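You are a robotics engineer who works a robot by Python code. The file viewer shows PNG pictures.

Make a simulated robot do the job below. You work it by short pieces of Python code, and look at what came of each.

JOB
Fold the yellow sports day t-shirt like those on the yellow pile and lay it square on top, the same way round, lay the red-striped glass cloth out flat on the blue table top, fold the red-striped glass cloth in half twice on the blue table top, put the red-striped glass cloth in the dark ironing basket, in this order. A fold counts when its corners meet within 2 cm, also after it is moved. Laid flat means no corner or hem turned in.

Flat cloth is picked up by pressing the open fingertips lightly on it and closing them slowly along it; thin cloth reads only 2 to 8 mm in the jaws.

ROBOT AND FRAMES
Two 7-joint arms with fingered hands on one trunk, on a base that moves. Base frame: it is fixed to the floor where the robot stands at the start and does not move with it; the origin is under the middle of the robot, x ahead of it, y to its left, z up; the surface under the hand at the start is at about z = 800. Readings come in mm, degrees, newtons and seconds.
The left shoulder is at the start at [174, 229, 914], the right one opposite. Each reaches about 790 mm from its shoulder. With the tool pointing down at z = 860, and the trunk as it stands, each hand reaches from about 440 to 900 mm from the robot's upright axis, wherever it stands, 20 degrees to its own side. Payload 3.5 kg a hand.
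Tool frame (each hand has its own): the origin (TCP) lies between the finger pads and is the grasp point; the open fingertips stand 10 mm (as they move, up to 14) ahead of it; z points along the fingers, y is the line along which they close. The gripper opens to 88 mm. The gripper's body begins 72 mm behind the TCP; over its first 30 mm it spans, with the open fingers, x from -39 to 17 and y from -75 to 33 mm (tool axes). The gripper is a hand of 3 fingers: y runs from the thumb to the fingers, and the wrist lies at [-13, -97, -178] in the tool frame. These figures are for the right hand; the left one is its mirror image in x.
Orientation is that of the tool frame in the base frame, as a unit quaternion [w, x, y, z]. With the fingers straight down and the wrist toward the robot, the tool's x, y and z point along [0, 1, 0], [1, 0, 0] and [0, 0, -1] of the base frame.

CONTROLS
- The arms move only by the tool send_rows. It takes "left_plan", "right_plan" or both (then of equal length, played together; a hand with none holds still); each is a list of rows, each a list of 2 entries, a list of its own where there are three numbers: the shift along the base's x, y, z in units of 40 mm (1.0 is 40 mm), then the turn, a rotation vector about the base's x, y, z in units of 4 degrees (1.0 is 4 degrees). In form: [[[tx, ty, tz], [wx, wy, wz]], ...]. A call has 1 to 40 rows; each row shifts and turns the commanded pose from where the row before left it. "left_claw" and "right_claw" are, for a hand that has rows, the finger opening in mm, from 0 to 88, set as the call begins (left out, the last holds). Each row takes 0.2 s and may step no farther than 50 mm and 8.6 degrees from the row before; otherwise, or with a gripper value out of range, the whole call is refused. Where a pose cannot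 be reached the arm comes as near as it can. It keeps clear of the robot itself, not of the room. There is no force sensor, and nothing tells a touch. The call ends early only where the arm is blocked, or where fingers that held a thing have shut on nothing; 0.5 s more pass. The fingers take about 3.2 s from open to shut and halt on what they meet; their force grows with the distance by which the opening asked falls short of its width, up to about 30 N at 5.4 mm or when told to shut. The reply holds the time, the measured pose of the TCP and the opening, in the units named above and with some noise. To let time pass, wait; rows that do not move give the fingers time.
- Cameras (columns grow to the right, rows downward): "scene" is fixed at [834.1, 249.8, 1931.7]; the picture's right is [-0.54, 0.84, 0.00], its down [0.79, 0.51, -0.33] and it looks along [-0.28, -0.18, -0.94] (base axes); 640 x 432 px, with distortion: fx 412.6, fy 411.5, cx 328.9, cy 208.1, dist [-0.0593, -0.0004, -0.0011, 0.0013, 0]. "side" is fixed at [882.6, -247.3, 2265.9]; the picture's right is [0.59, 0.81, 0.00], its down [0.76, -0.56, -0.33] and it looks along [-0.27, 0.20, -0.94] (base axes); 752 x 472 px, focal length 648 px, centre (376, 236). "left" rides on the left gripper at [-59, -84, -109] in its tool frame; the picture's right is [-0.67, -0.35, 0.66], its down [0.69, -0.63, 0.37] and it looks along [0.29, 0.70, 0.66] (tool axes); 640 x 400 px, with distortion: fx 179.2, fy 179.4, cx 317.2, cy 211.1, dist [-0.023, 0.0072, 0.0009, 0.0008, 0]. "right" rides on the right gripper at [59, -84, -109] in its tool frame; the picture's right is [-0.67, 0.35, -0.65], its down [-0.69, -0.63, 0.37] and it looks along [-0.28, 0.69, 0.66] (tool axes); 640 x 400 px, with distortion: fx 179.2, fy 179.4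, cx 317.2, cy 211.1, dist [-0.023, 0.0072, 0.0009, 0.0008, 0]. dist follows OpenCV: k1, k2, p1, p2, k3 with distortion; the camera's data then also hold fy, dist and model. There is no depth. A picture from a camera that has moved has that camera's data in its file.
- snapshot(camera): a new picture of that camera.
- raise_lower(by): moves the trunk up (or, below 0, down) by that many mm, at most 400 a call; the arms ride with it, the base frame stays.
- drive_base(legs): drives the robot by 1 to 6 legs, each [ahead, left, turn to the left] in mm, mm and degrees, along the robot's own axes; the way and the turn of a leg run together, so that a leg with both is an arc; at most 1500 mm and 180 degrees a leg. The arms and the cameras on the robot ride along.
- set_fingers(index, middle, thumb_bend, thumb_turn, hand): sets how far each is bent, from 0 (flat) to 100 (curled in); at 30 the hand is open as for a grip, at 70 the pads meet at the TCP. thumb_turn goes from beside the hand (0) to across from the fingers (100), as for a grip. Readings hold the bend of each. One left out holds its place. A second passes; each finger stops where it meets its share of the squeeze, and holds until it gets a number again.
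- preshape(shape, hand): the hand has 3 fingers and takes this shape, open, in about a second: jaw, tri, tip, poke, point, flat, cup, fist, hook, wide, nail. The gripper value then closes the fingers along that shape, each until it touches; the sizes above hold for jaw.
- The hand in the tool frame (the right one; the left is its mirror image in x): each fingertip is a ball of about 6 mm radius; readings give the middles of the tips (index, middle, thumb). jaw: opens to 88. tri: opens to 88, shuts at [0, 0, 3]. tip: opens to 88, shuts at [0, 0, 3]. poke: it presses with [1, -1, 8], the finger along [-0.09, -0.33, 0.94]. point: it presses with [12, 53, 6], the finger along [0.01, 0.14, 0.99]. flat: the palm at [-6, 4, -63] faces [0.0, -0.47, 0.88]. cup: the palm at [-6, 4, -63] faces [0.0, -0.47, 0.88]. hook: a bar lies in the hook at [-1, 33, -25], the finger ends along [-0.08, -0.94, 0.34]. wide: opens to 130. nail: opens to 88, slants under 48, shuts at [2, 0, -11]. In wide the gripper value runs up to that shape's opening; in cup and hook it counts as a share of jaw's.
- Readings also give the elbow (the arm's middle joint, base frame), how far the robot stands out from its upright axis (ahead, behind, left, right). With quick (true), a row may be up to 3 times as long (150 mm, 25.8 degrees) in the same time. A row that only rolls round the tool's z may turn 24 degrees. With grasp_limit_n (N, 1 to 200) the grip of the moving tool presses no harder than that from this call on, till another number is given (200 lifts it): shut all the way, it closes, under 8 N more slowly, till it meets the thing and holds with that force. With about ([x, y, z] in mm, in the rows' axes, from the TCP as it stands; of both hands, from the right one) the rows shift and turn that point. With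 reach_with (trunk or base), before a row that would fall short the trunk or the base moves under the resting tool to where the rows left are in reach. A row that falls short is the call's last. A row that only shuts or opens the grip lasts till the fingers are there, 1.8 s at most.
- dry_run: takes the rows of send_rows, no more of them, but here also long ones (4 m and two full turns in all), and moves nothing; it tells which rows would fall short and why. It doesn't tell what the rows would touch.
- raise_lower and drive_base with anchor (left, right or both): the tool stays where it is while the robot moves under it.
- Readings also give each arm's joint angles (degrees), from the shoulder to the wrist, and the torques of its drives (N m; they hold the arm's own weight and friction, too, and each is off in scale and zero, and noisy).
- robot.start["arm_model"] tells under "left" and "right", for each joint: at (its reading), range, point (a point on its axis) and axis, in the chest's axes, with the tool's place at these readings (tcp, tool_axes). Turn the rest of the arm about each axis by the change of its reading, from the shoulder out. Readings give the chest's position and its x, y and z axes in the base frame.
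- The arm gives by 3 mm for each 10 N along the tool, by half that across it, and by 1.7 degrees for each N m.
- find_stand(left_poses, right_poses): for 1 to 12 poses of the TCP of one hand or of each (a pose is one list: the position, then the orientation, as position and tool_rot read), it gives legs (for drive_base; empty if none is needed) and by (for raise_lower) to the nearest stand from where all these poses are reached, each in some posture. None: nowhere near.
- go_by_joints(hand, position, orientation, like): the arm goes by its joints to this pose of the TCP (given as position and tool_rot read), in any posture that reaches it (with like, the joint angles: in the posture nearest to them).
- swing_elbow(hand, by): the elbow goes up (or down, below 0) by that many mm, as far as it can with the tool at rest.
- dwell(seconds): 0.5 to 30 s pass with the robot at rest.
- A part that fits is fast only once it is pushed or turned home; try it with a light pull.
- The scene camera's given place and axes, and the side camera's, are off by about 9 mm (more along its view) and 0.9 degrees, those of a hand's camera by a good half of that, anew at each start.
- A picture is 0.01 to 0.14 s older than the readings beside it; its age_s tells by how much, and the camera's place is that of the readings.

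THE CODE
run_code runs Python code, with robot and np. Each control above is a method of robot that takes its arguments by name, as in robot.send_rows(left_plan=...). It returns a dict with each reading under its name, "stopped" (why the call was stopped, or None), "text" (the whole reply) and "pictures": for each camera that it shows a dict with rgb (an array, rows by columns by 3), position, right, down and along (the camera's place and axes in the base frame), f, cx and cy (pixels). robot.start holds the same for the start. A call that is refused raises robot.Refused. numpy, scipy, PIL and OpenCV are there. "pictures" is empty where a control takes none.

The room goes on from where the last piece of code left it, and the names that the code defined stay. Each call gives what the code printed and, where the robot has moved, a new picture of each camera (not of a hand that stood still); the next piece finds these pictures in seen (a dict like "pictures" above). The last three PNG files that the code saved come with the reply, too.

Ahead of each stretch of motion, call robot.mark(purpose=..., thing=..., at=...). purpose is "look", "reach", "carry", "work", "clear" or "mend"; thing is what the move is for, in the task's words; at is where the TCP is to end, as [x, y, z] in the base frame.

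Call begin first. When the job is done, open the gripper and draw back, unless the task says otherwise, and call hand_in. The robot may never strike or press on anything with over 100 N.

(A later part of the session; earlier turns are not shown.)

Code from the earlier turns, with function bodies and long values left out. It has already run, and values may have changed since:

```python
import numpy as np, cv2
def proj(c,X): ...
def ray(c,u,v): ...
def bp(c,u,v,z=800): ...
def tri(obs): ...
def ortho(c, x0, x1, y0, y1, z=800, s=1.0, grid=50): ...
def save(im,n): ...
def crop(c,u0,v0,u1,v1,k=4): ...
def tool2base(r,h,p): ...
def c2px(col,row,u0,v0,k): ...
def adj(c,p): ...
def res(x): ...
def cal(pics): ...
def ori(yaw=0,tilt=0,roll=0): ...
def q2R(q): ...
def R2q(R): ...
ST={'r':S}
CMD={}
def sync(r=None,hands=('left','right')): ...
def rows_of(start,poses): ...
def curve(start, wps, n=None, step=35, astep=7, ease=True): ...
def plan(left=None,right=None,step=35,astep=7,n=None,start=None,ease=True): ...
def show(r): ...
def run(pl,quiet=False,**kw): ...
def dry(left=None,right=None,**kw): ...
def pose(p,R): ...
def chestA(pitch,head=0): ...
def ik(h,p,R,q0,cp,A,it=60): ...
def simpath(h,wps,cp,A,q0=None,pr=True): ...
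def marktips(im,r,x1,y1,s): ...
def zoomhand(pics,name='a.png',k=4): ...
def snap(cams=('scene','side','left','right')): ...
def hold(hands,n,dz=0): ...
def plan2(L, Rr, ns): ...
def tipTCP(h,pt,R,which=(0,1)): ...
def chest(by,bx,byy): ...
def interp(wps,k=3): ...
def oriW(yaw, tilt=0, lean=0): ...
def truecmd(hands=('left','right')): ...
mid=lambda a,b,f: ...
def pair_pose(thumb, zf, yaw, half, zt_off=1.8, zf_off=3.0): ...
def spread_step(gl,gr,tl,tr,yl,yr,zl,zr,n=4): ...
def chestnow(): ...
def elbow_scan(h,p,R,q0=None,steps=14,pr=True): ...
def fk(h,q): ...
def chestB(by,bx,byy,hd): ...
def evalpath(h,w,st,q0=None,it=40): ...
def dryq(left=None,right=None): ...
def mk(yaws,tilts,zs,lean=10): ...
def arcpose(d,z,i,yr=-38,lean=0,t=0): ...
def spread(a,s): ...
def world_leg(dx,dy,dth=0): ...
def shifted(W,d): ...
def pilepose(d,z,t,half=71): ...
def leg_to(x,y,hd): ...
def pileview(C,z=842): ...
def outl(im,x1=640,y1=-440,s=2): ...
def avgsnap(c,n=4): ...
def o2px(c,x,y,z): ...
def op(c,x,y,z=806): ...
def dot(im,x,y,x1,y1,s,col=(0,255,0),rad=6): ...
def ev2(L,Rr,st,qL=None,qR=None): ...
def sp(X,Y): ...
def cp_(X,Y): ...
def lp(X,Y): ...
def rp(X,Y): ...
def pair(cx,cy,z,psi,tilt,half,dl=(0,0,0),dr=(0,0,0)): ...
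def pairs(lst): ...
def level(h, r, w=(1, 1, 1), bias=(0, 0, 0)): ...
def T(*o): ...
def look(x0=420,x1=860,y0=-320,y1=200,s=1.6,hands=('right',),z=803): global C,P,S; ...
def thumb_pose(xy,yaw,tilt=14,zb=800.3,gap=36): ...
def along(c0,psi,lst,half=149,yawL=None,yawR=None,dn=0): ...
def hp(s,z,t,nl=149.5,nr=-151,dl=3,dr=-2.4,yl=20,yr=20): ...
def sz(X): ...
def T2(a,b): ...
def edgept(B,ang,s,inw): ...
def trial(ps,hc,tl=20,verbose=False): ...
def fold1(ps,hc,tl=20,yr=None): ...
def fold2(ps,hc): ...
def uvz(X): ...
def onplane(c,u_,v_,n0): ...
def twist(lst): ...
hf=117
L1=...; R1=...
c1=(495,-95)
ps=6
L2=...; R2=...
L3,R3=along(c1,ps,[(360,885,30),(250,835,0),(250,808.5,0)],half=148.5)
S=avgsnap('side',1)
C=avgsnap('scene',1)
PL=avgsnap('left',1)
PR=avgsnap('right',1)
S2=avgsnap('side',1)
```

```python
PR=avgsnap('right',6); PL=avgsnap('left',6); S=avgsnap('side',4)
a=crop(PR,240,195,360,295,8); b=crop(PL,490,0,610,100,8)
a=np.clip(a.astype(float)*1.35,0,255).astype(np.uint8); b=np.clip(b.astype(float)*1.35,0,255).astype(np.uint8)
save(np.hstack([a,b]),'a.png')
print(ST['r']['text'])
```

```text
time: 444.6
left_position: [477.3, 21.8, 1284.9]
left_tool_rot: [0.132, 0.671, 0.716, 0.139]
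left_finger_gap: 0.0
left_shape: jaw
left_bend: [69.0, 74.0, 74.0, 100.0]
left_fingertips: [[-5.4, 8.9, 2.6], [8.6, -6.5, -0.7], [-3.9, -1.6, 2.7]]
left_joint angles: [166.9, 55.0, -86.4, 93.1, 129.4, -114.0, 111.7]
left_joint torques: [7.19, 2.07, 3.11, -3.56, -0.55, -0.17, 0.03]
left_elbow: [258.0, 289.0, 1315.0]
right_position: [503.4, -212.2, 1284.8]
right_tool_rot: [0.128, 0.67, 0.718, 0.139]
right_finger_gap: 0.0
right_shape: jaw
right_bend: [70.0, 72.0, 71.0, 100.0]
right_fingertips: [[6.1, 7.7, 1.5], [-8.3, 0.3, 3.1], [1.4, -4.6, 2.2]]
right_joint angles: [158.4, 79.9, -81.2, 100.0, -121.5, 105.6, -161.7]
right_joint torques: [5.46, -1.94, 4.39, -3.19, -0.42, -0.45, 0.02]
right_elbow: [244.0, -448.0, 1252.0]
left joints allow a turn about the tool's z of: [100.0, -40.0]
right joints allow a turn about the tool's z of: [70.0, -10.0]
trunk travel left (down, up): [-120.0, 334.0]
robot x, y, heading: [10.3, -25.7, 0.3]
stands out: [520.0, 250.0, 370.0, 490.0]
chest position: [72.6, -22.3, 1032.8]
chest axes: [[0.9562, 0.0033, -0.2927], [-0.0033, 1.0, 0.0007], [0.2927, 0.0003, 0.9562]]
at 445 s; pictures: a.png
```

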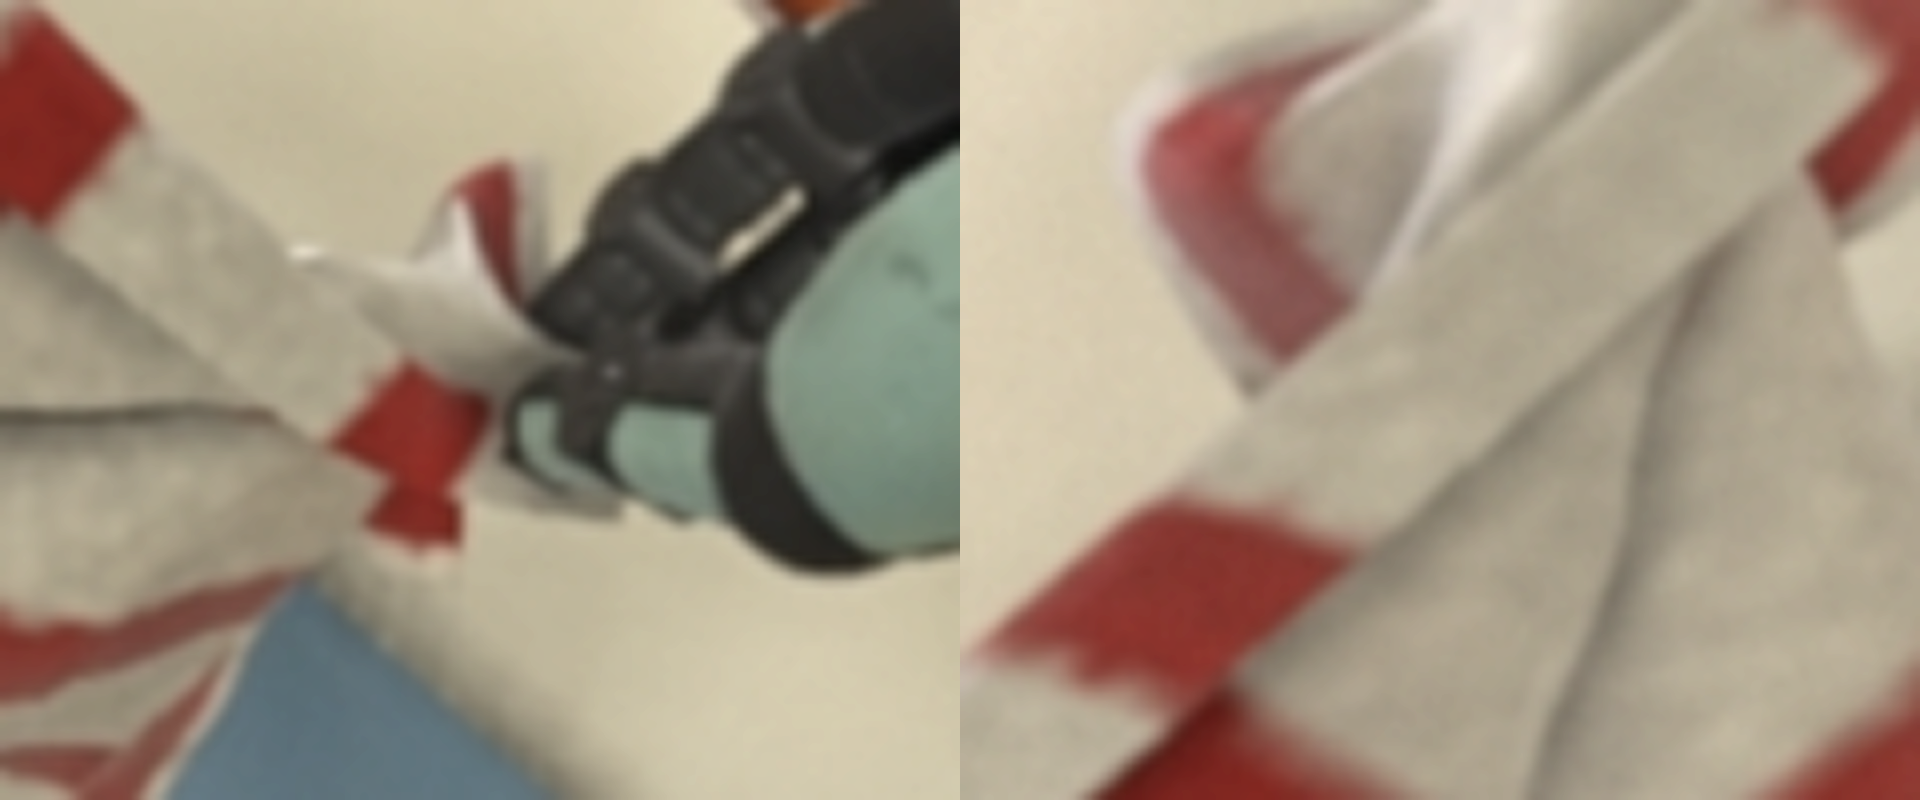

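```python
robot.mark(purpose='mend',thing='red-striped glass cloth',at=CMD['right'][0].round().tolist())
r=robot.set_fingers(index=60,hand='right'); ST['r']=r
print(r['stopped'],r['right_bend'],r['right_fingertips'])
S=avgsnap('side',1); C=avgsnap('scene',1); PL=avgsnap('left',1); PR=avgsnap('right',1)
save(np.hstack([crop(S,230,130,410,360,4),crop(C,190,40,390,270,4)]),'a.png')
save(np.hstack([crop(PL,280,0,640,400,2),crop(PR,0,0,400,400,2)]),'b.png')
```

```text
None [53.0, 77.0, 86.0, 100.0] [[5.3, 24.4, 3.6], [-8.3, -10.6, -4.3], [4.7, 22.3, -10.9]]
at 448 s; pictures: scene, side, a.png, b.png
```

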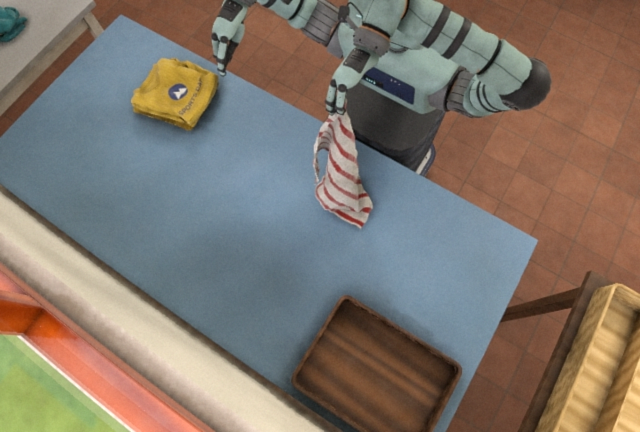

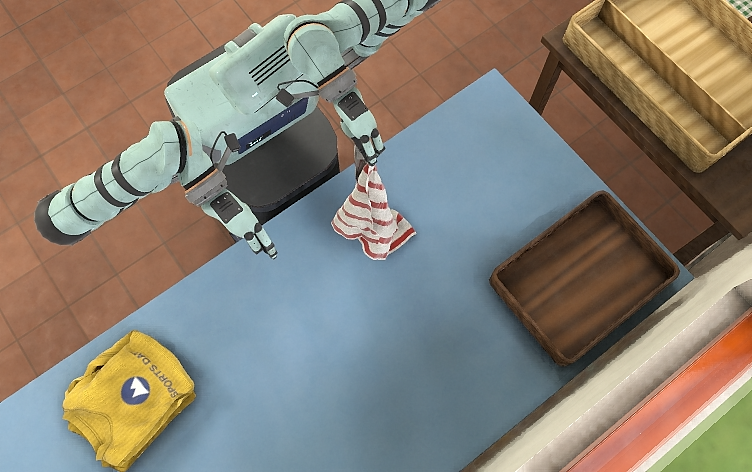

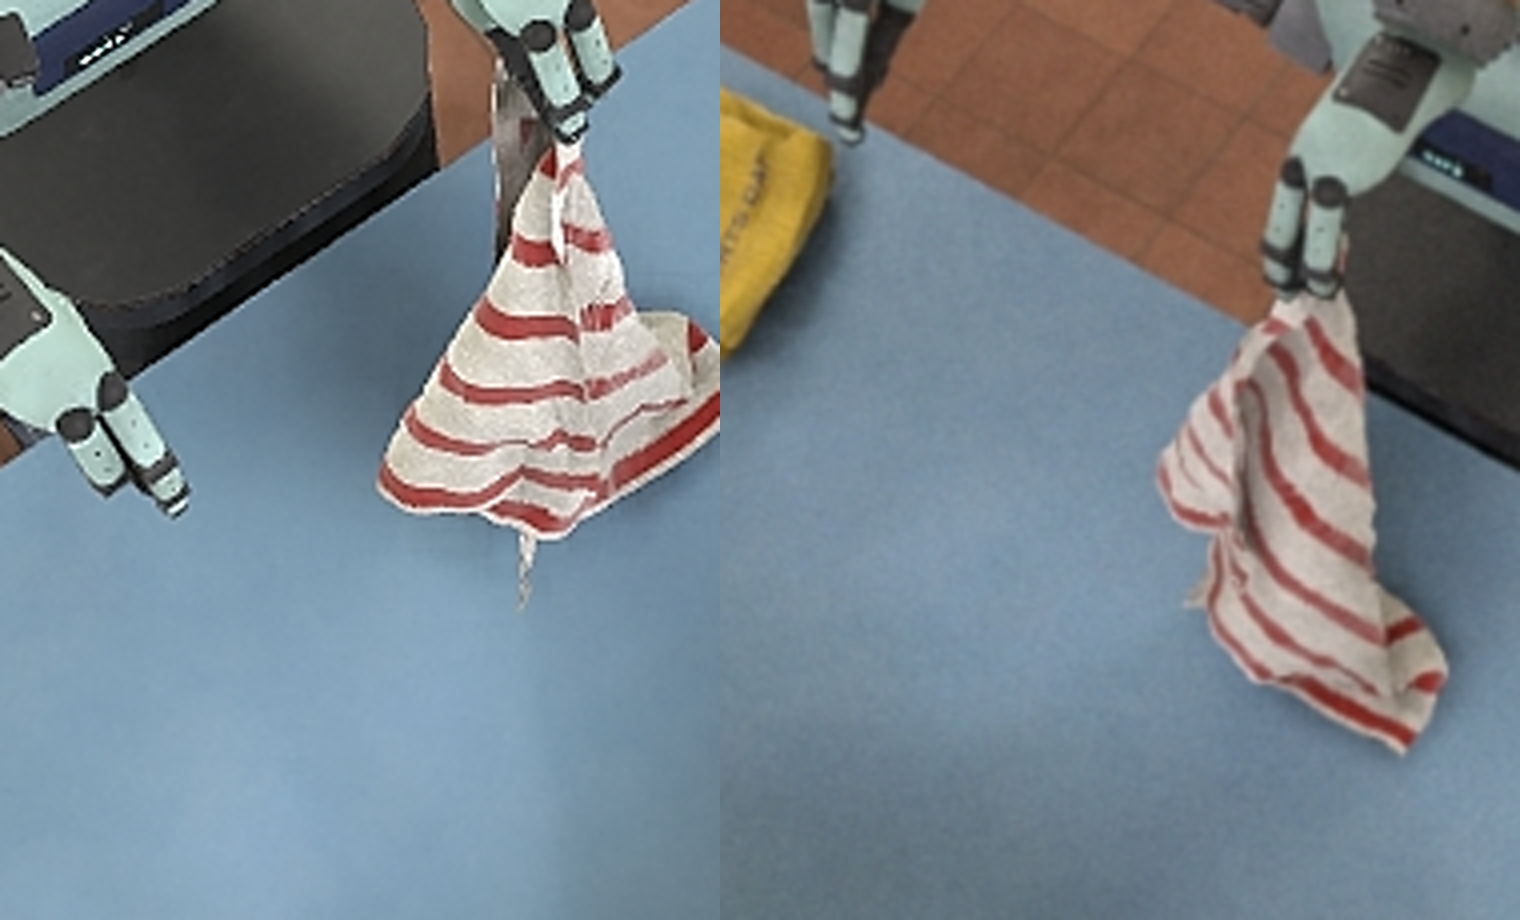

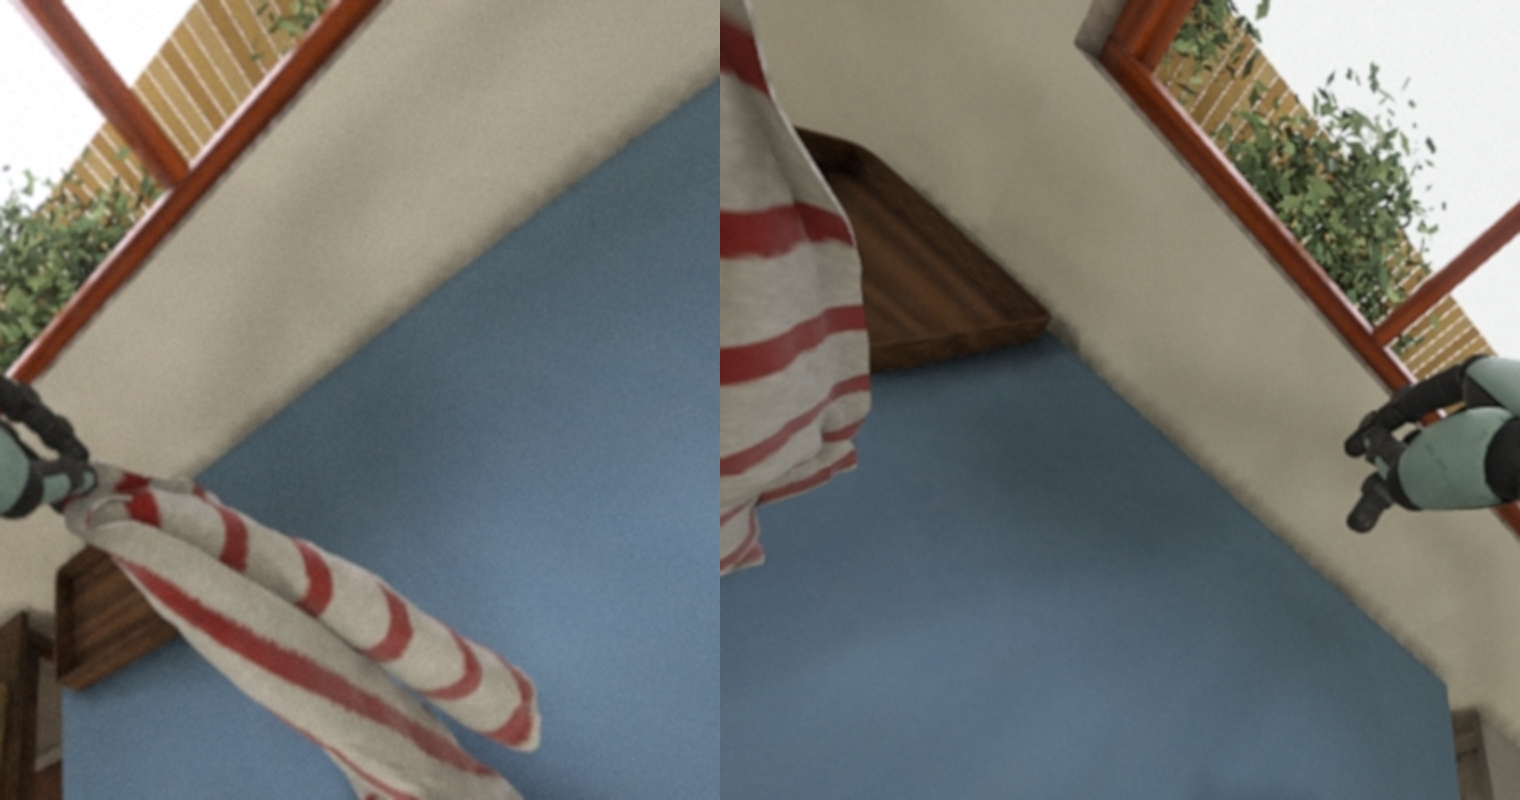

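```python
import inspect
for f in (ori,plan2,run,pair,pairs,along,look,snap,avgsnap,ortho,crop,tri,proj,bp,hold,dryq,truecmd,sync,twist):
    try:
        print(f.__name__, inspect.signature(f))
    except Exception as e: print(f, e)
print(CMD)
r=ST['r']
print(r['text'][:3000])
cs={k:snap(k) for k in ('scene','side','left','right')}
save(cs['left']['rgb'],'l.png');save(cs['right']['rgb'],'r.png');save(cs['side']['rgb'],'s.png')
```

```text
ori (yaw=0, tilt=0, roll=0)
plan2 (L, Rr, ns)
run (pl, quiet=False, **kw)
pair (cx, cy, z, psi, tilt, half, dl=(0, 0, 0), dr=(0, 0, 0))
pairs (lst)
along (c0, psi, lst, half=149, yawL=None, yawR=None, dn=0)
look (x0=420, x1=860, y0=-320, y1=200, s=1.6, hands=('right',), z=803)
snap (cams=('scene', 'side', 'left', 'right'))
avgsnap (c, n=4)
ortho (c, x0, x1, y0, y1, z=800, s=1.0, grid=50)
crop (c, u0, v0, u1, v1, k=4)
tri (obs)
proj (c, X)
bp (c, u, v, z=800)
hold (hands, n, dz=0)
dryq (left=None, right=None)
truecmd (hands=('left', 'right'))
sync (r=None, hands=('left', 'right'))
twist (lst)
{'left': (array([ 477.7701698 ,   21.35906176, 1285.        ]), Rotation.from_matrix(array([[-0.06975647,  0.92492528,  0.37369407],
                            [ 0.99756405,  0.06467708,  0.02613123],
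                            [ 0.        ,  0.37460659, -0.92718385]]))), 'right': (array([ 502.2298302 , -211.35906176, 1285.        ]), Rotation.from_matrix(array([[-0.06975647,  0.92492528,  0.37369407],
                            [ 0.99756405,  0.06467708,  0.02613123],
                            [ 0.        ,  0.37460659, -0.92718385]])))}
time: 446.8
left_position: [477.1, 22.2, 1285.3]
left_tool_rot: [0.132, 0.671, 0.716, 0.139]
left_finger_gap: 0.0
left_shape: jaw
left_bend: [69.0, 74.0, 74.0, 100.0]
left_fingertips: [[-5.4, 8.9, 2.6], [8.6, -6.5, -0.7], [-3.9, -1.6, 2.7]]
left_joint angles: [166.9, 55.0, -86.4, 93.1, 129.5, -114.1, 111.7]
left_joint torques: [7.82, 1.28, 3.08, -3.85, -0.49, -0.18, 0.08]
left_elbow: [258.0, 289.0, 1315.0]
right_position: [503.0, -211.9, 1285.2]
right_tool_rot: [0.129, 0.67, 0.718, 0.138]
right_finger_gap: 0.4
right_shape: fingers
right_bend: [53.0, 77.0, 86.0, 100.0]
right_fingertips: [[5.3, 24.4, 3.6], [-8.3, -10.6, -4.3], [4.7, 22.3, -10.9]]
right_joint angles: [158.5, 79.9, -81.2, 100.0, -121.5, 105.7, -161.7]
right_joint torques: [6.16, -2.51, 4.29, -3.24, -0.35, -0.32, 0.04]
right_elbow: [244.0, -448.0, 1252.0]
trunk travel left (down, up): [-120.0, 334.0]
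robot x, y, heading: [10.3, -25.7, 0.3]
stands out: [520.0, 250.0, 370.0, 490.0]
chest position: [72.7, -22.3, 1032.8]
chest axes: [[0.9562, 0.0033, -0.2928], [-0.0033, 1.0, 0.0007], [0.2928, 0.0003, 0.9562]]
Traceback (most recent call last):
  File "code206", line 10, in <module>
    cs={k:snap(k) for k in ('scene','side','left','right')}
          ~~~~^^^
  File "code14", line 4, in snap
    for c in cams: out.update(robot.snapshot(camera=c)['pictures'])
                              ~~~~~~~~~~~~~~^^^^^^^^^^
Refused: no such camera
at 448 s; pictures: none, as the robot has not moved
```

```python
cs=snap()
save(cs['left']['rgb'],'l.png');save(cs['right']['rgb'],'r.png');save(cs['side']['rgb'],'s.png')
```

```text
at 452 s; pictures: l.png, r.png, s.png
```

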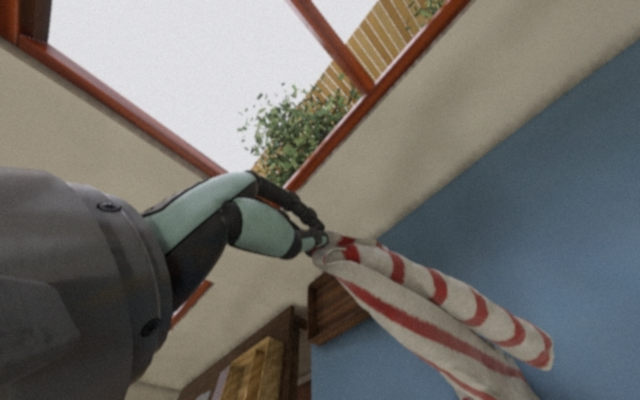

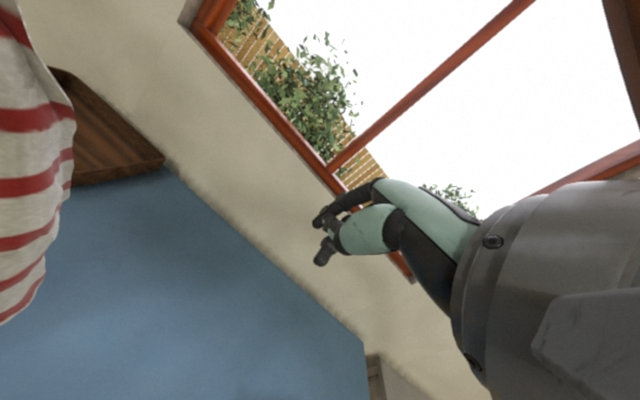

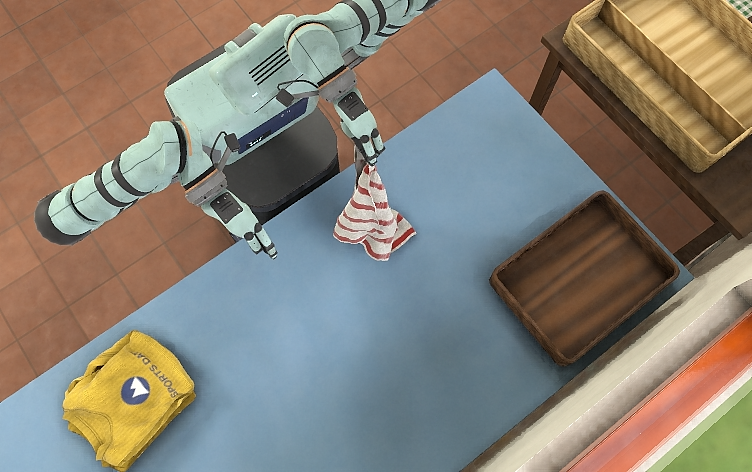

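```python
S=avgsnap('side',6); C=avgsnap('scene',6); P={h:avgsnap(h,4) for h in ('left','right')}
save(crop(S,310,130,440,280,7),'a.png')
print(proj(C,np.array([477,21,1285.])),proj(C,np.array([520,50,800.])))
save(crop(C,200,20,400,220,5),'b.png')
save(np.hstack([crop(P['left'],290,200,590,400,3),crop(P['right'],0,130,120,330,3)]),'c.png')
```

```text
[335.84628646 109.75731037] [335.43571294 218.24501185]
at 452 s; pictures: a.png, b.png, c.png
```

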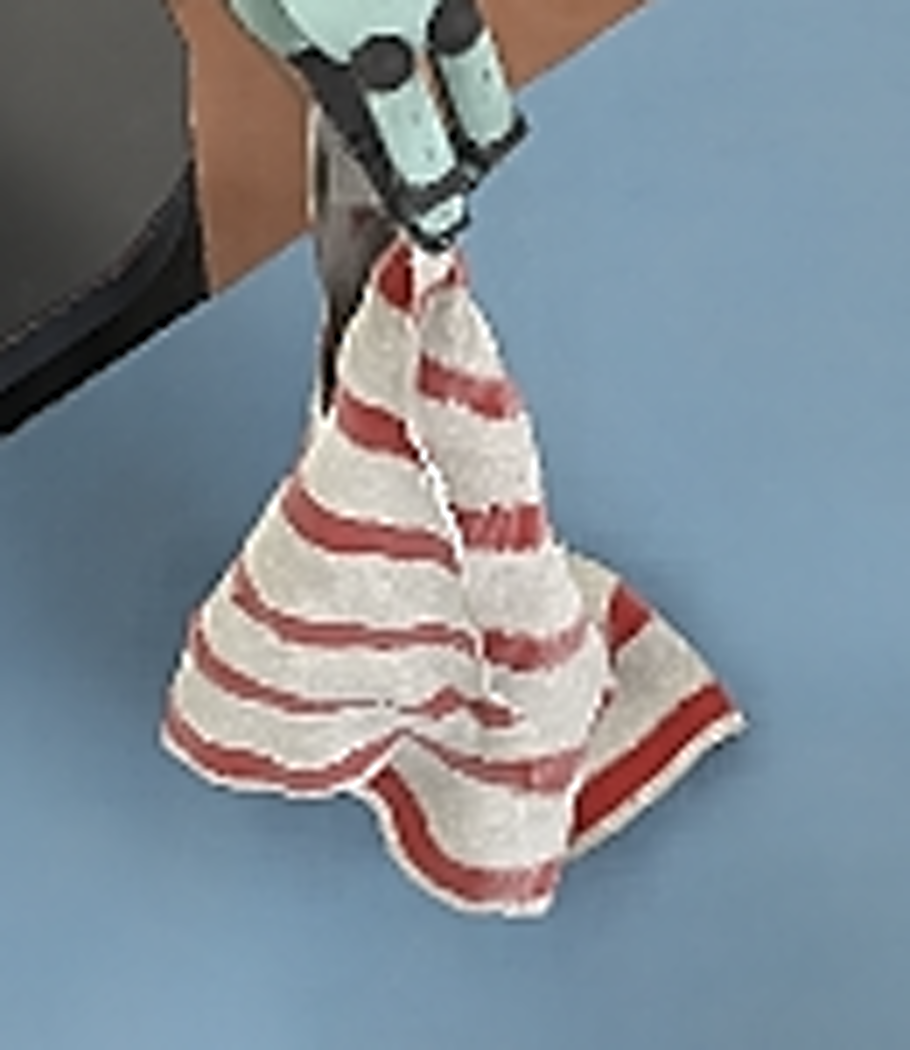

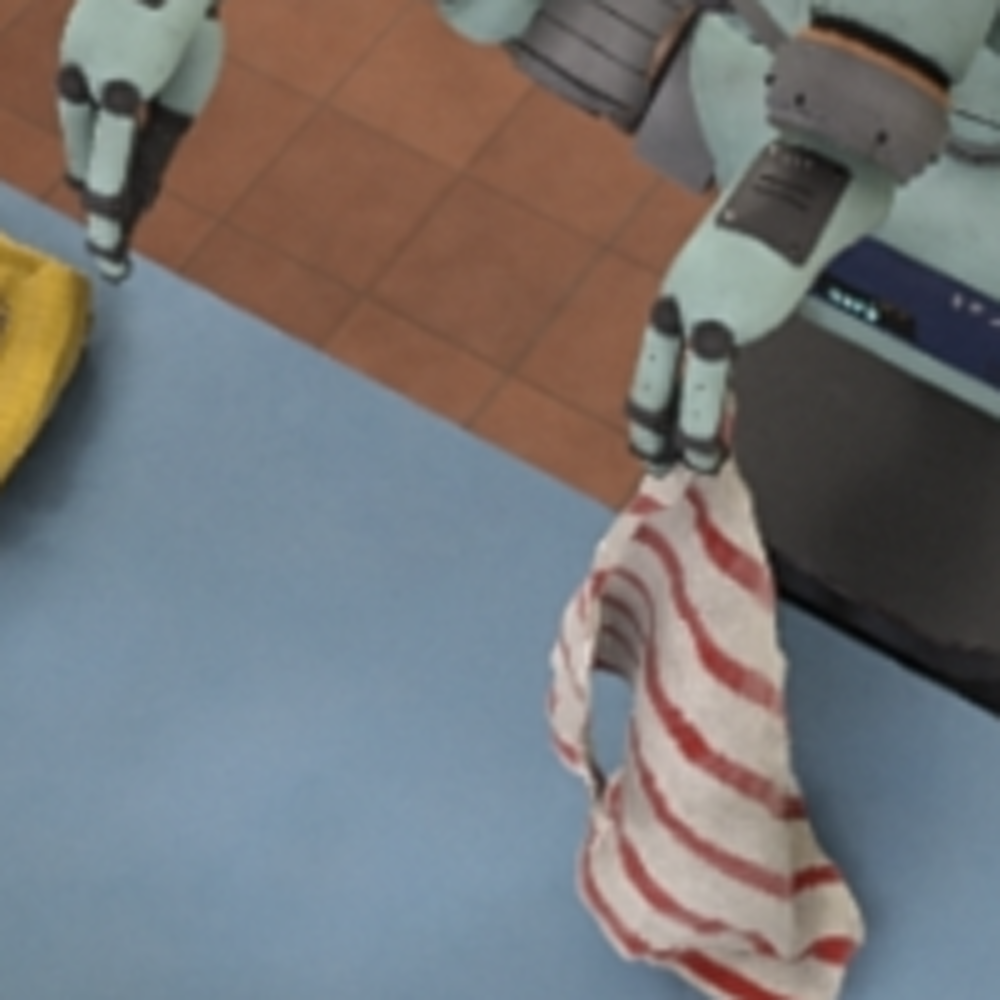

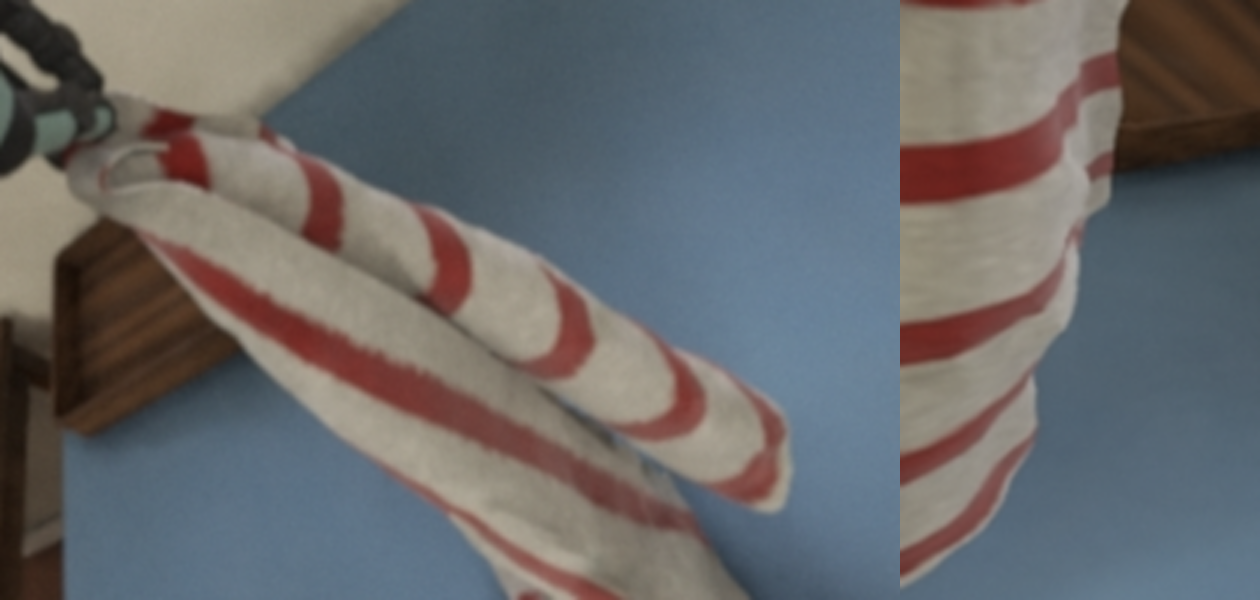

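```python
save(crop(C,295,100,385,250,7),'b.png')
save(crop(P['left'],440,280,580,400,7),'c.png')
save(crop(P['right'],0,0,120,340,3),'a.png')
for uv in ((548,370),(530,363),(552,340)):
    print(uv,tri([(C,320,178),(P['left'],*uv)]))
print(tri([(S,310+165/7,130+735/7),(P['left'],552,345)]))
```

```text
(548, 370) (array([459.70728302, -36.01889985, 867.46376643]), [3.8935716545231056, 3.8935716545230834])
(530, 363) (array([466.96688096, -27.13855276, 892.06378878]), [6.552111301848652, 6.552111301848585])
(552, 340) (array([473.34779315, -50.43329608, 887.51554347]), [16.81659587027349, 16.816595870273527])
(array([452.73100915, -59.49833122, 976.02629239]), [1.6426832677381238, 1.6426832677381051])
at 452 s; pictures: b.png, c.png, a.png
```

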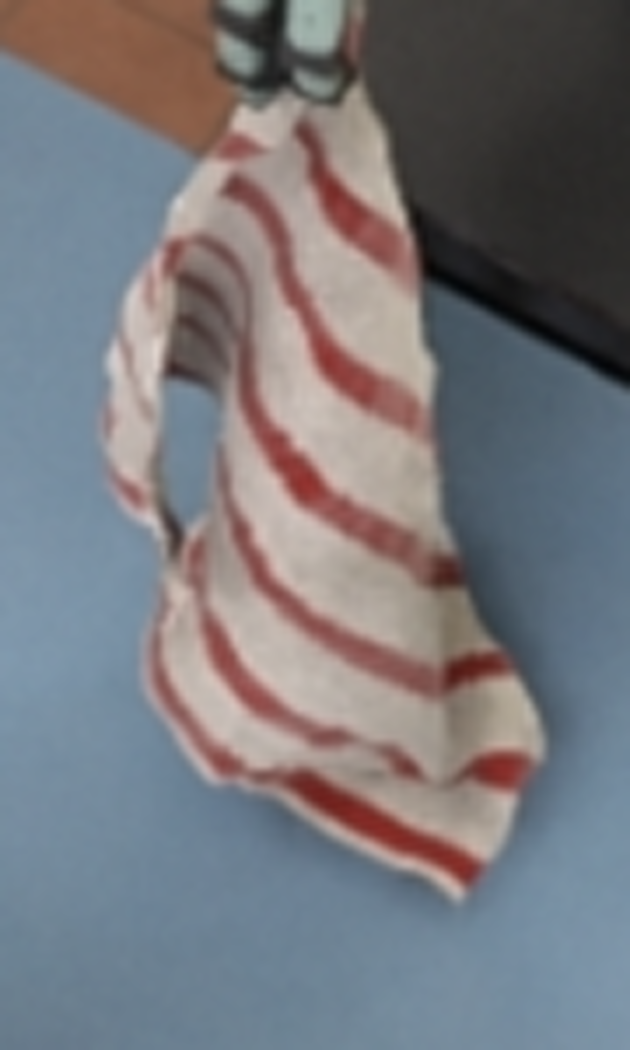

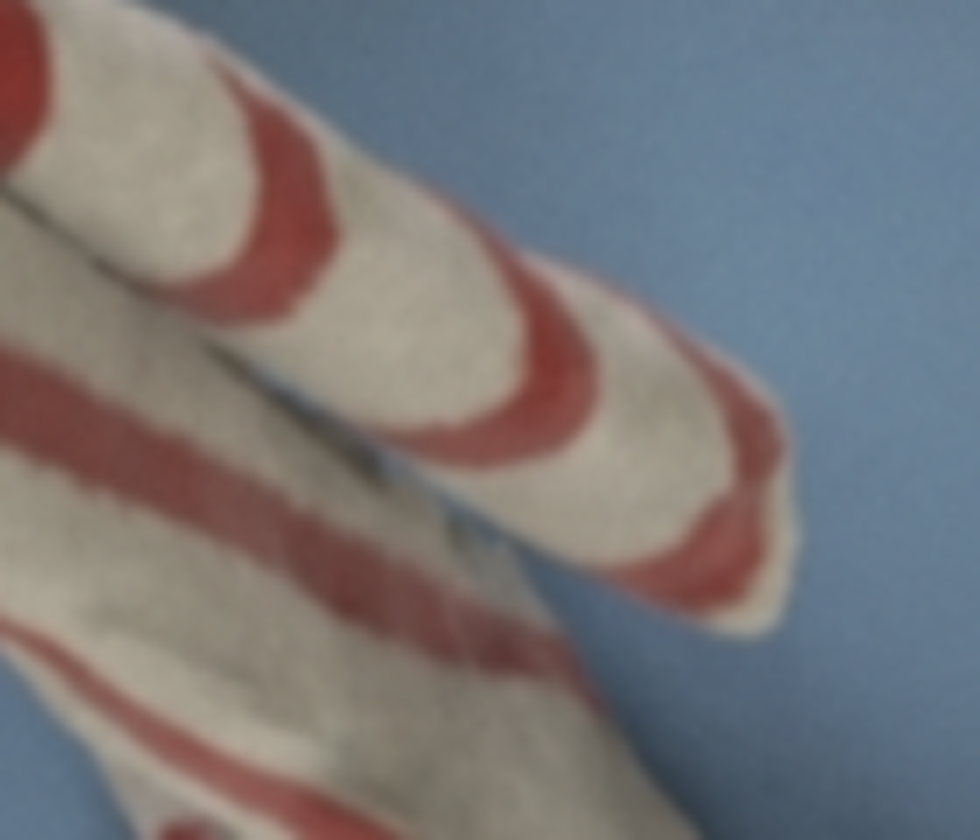

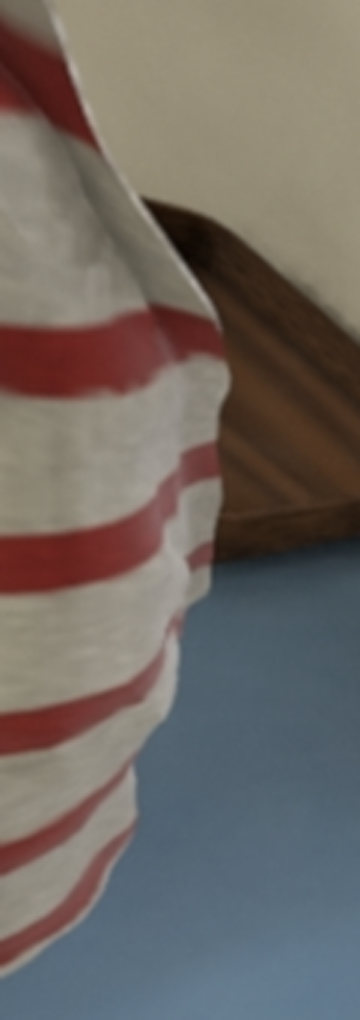

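```python
S=avgsnap('side',12); C=avgsnap('scene',12)
def cropg(c,u0,v0,u1,v1,k=8,st=10):
    im=crop(c,u0,v0,u1,v1,k).copy()
    for u in range((u0//st+1)*st,u1,st):
        x=int((u-u0+0.5)*k); cv2.line(im,(x,0),(x,8),(0,255,255),1); cv2.putText(im,str(u),(x-12,20),0,0.4,(0,255,255),1)
    for v in range((v0//st+1)*st,v1,st):
        y=int((v-v0+0.5)*k); cv2.line(im,(0,y),(8,y),(0,255,255),1); cv2.putText(im,str(v),(10,y+4),0,0.4,(0,255,255),1)
    return im
save(cropg(S,325,160,405,265,11),'a.png'); save(cropg(C,300,110,360,215,11),'b.png')
```

```text
at 452 s; pictures: a.png, b.png
```

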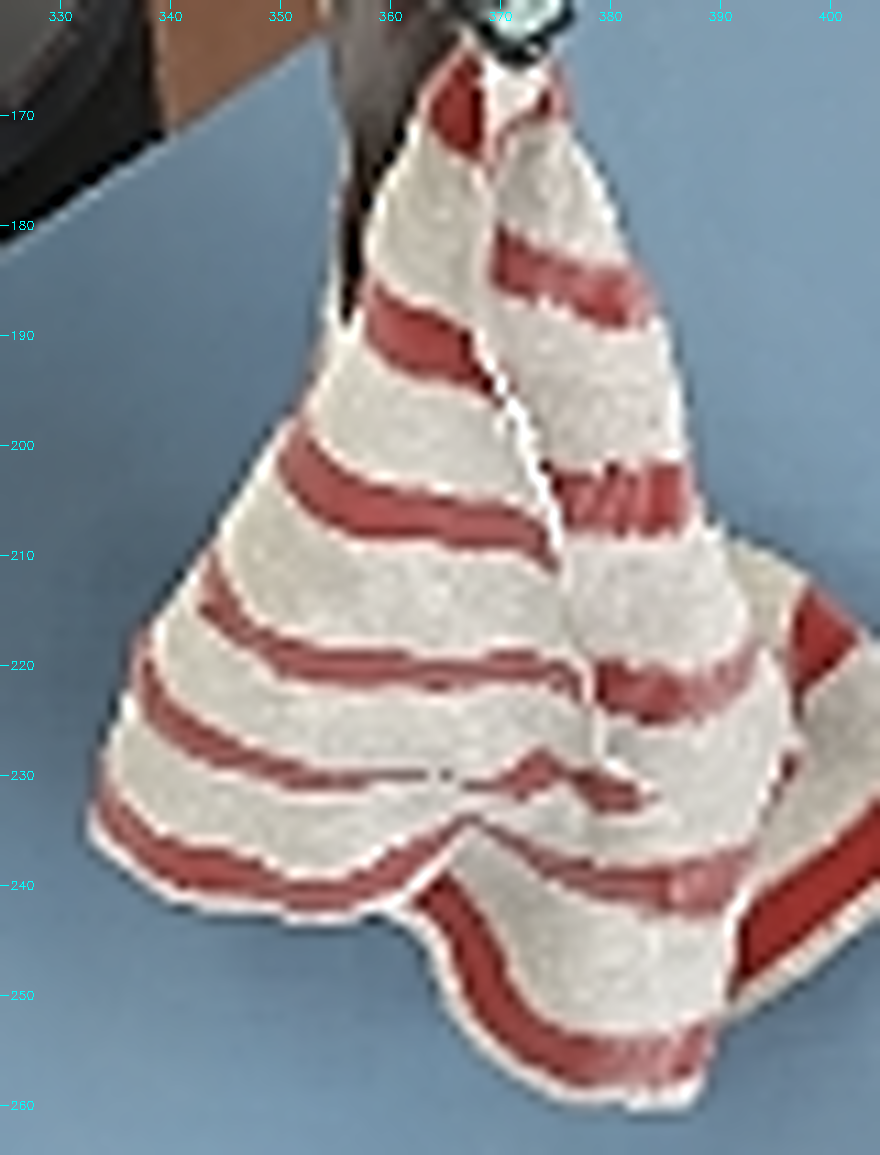

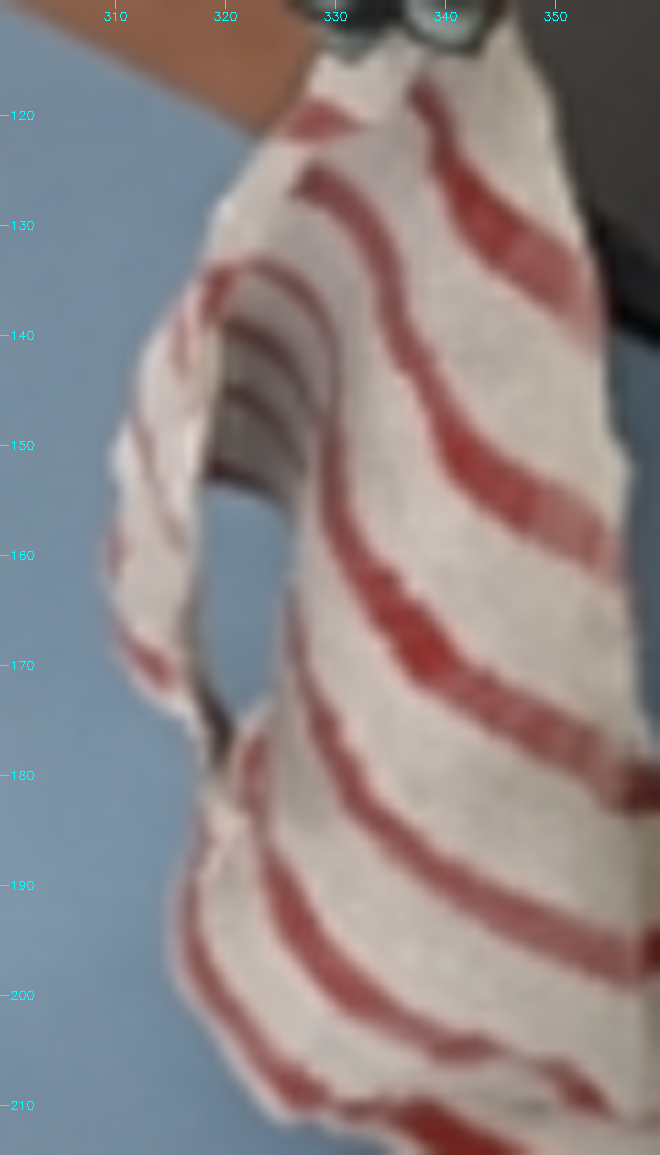

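```python
for nm,a,b in [('hem a',(368.5,171),(333,121)),('hem b',(369,193),(321,134)),('hem c',(375,209),(318,145)),('hem d',(378,222),(316.5,160)),('TR',(384,233),(321,184)),('TR2',(384,233),(319,179)),('TR3',(379,229),(317,175)),('BR',(416,232.5),(360.5,228))]:
    X,e=tri([(S,*a),(C,*b)]); print(nm,X.round(0),np.round(e,1),np.linalg.norm(X-CMD['left'][0]).round(0),proj(P['right'],X).round(0),proj(P['left'],X).round(0))
# epipolar lines of side-cam points in scene picture
im=cropg(C,300,110,360,215,11)
for i,a in enumerate([(368.5,171),(369,193),(375,209),(378,222),(384,233),(367,234),(355,242),(333,235)]):
    pts=[proj(C,bp(S,*a,z=z)) for z in np.arange(900,1300,20)]
    pts=((np.array(pts)-[300,110]+0.5)*11).astype(np.int32)
    cv2.polylines(im,[pts],False,(0,255,0) if i%2 else (255,255,0),1)
    for z,p in zip(np.arange(900,1300,20),pts):
        if z%40==0: cv2.putText(im,str(z),tuple(int(x) for x in p),0,0.35,(0,0,255),1)
save(im,'b.png')
```

```text
hem a [ 480.   16. 1244.] [0.7 0.7] 41.0 [-52.  18.] [355. 258.]
hem b [ 501.    0. 1210.] [1.3 1.3] 81.0 [ 47. 108.] [382. 251.]
hem c [ 5.17e+02 -1.00e+00  1.18e+03] [6. 6.] 114.0 [ 71. 139.] [394. 253.]
hem d [ 525.   -0. 1127.] [4.8 4.8] 166.0 [ 71. 175.] [413. 267.]
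TR [ 529.   15. 1032.] [1.3 1.3] 258.0 [ 44. 216.] [435. 298.]
TR2 [ 533.   10. 1057.] [1.9 1.9] 235.0 [ 57. 205.] [429. 288.]
TR3 [ 527.    4. 1068.] [1.6 1.6] 223.0 [ 57. 205.] [431. 286.]
BR [507. 127. 803.] [0.1 0.1] 494.0 [-123.  263.] [446. 373.]
at 452 s; pictures: b.png
```

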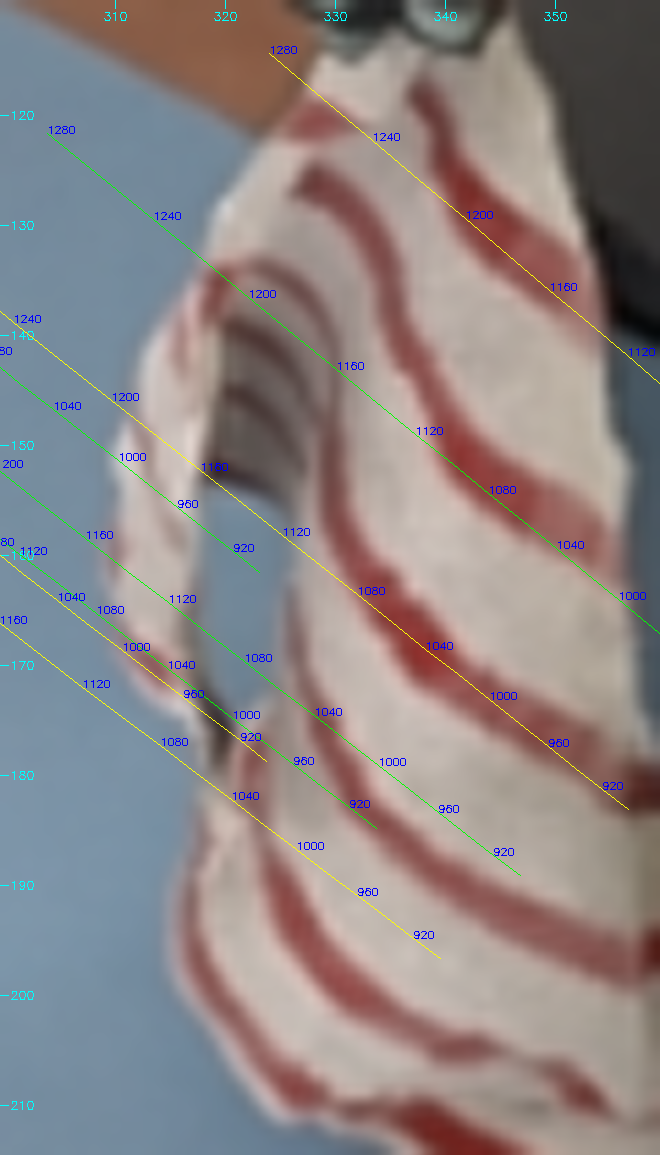

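```python
P={h:avgsnap(h,8) for h in ('left','right')}
def epi(cA,pts,cB,box,k,zs,lab=20):
    im=cropg(cB,*box,k)
    for i,a in enumerate(pts):
        q=np.array([proj(cB,bp(cA,*a,z=z)) for z in zs]); q=((q-[box[0],box[1]]+0.5)*k).astype(np.int32)
        col=[(0,255,0),(255,255,0),(0,255,255),(255,0,255)][i%4]
        cv2.polylines(im,[q],False,col,1)
        for z,p in zip(zs,q):
            if z%lab==0: cv2.circle(im,tuple(int(x) for x in p),2,col,-1); cv2.putText(im,str(z),tuple(int(x) for x in p),0,0.35,col,1)
    return im
E=[(333,235),(336,239),(341,242),(348,243),(355,243),(361,240),(367,234)]
save(epi(S,E,P['left'],(450,280,570,390),9,np.arange(920,1080,10)),'a.png')
save(epi(S,E,C,(300,135,345,195),16,np.arange(920,1080,10)),'b.png')
save(epi(S,E,P['right'],(0,180,100,360),6,np.arange(920,1080,10)),'c.png')
```

```text
at 452 s; pictures: a.png, b.png, c.png
```

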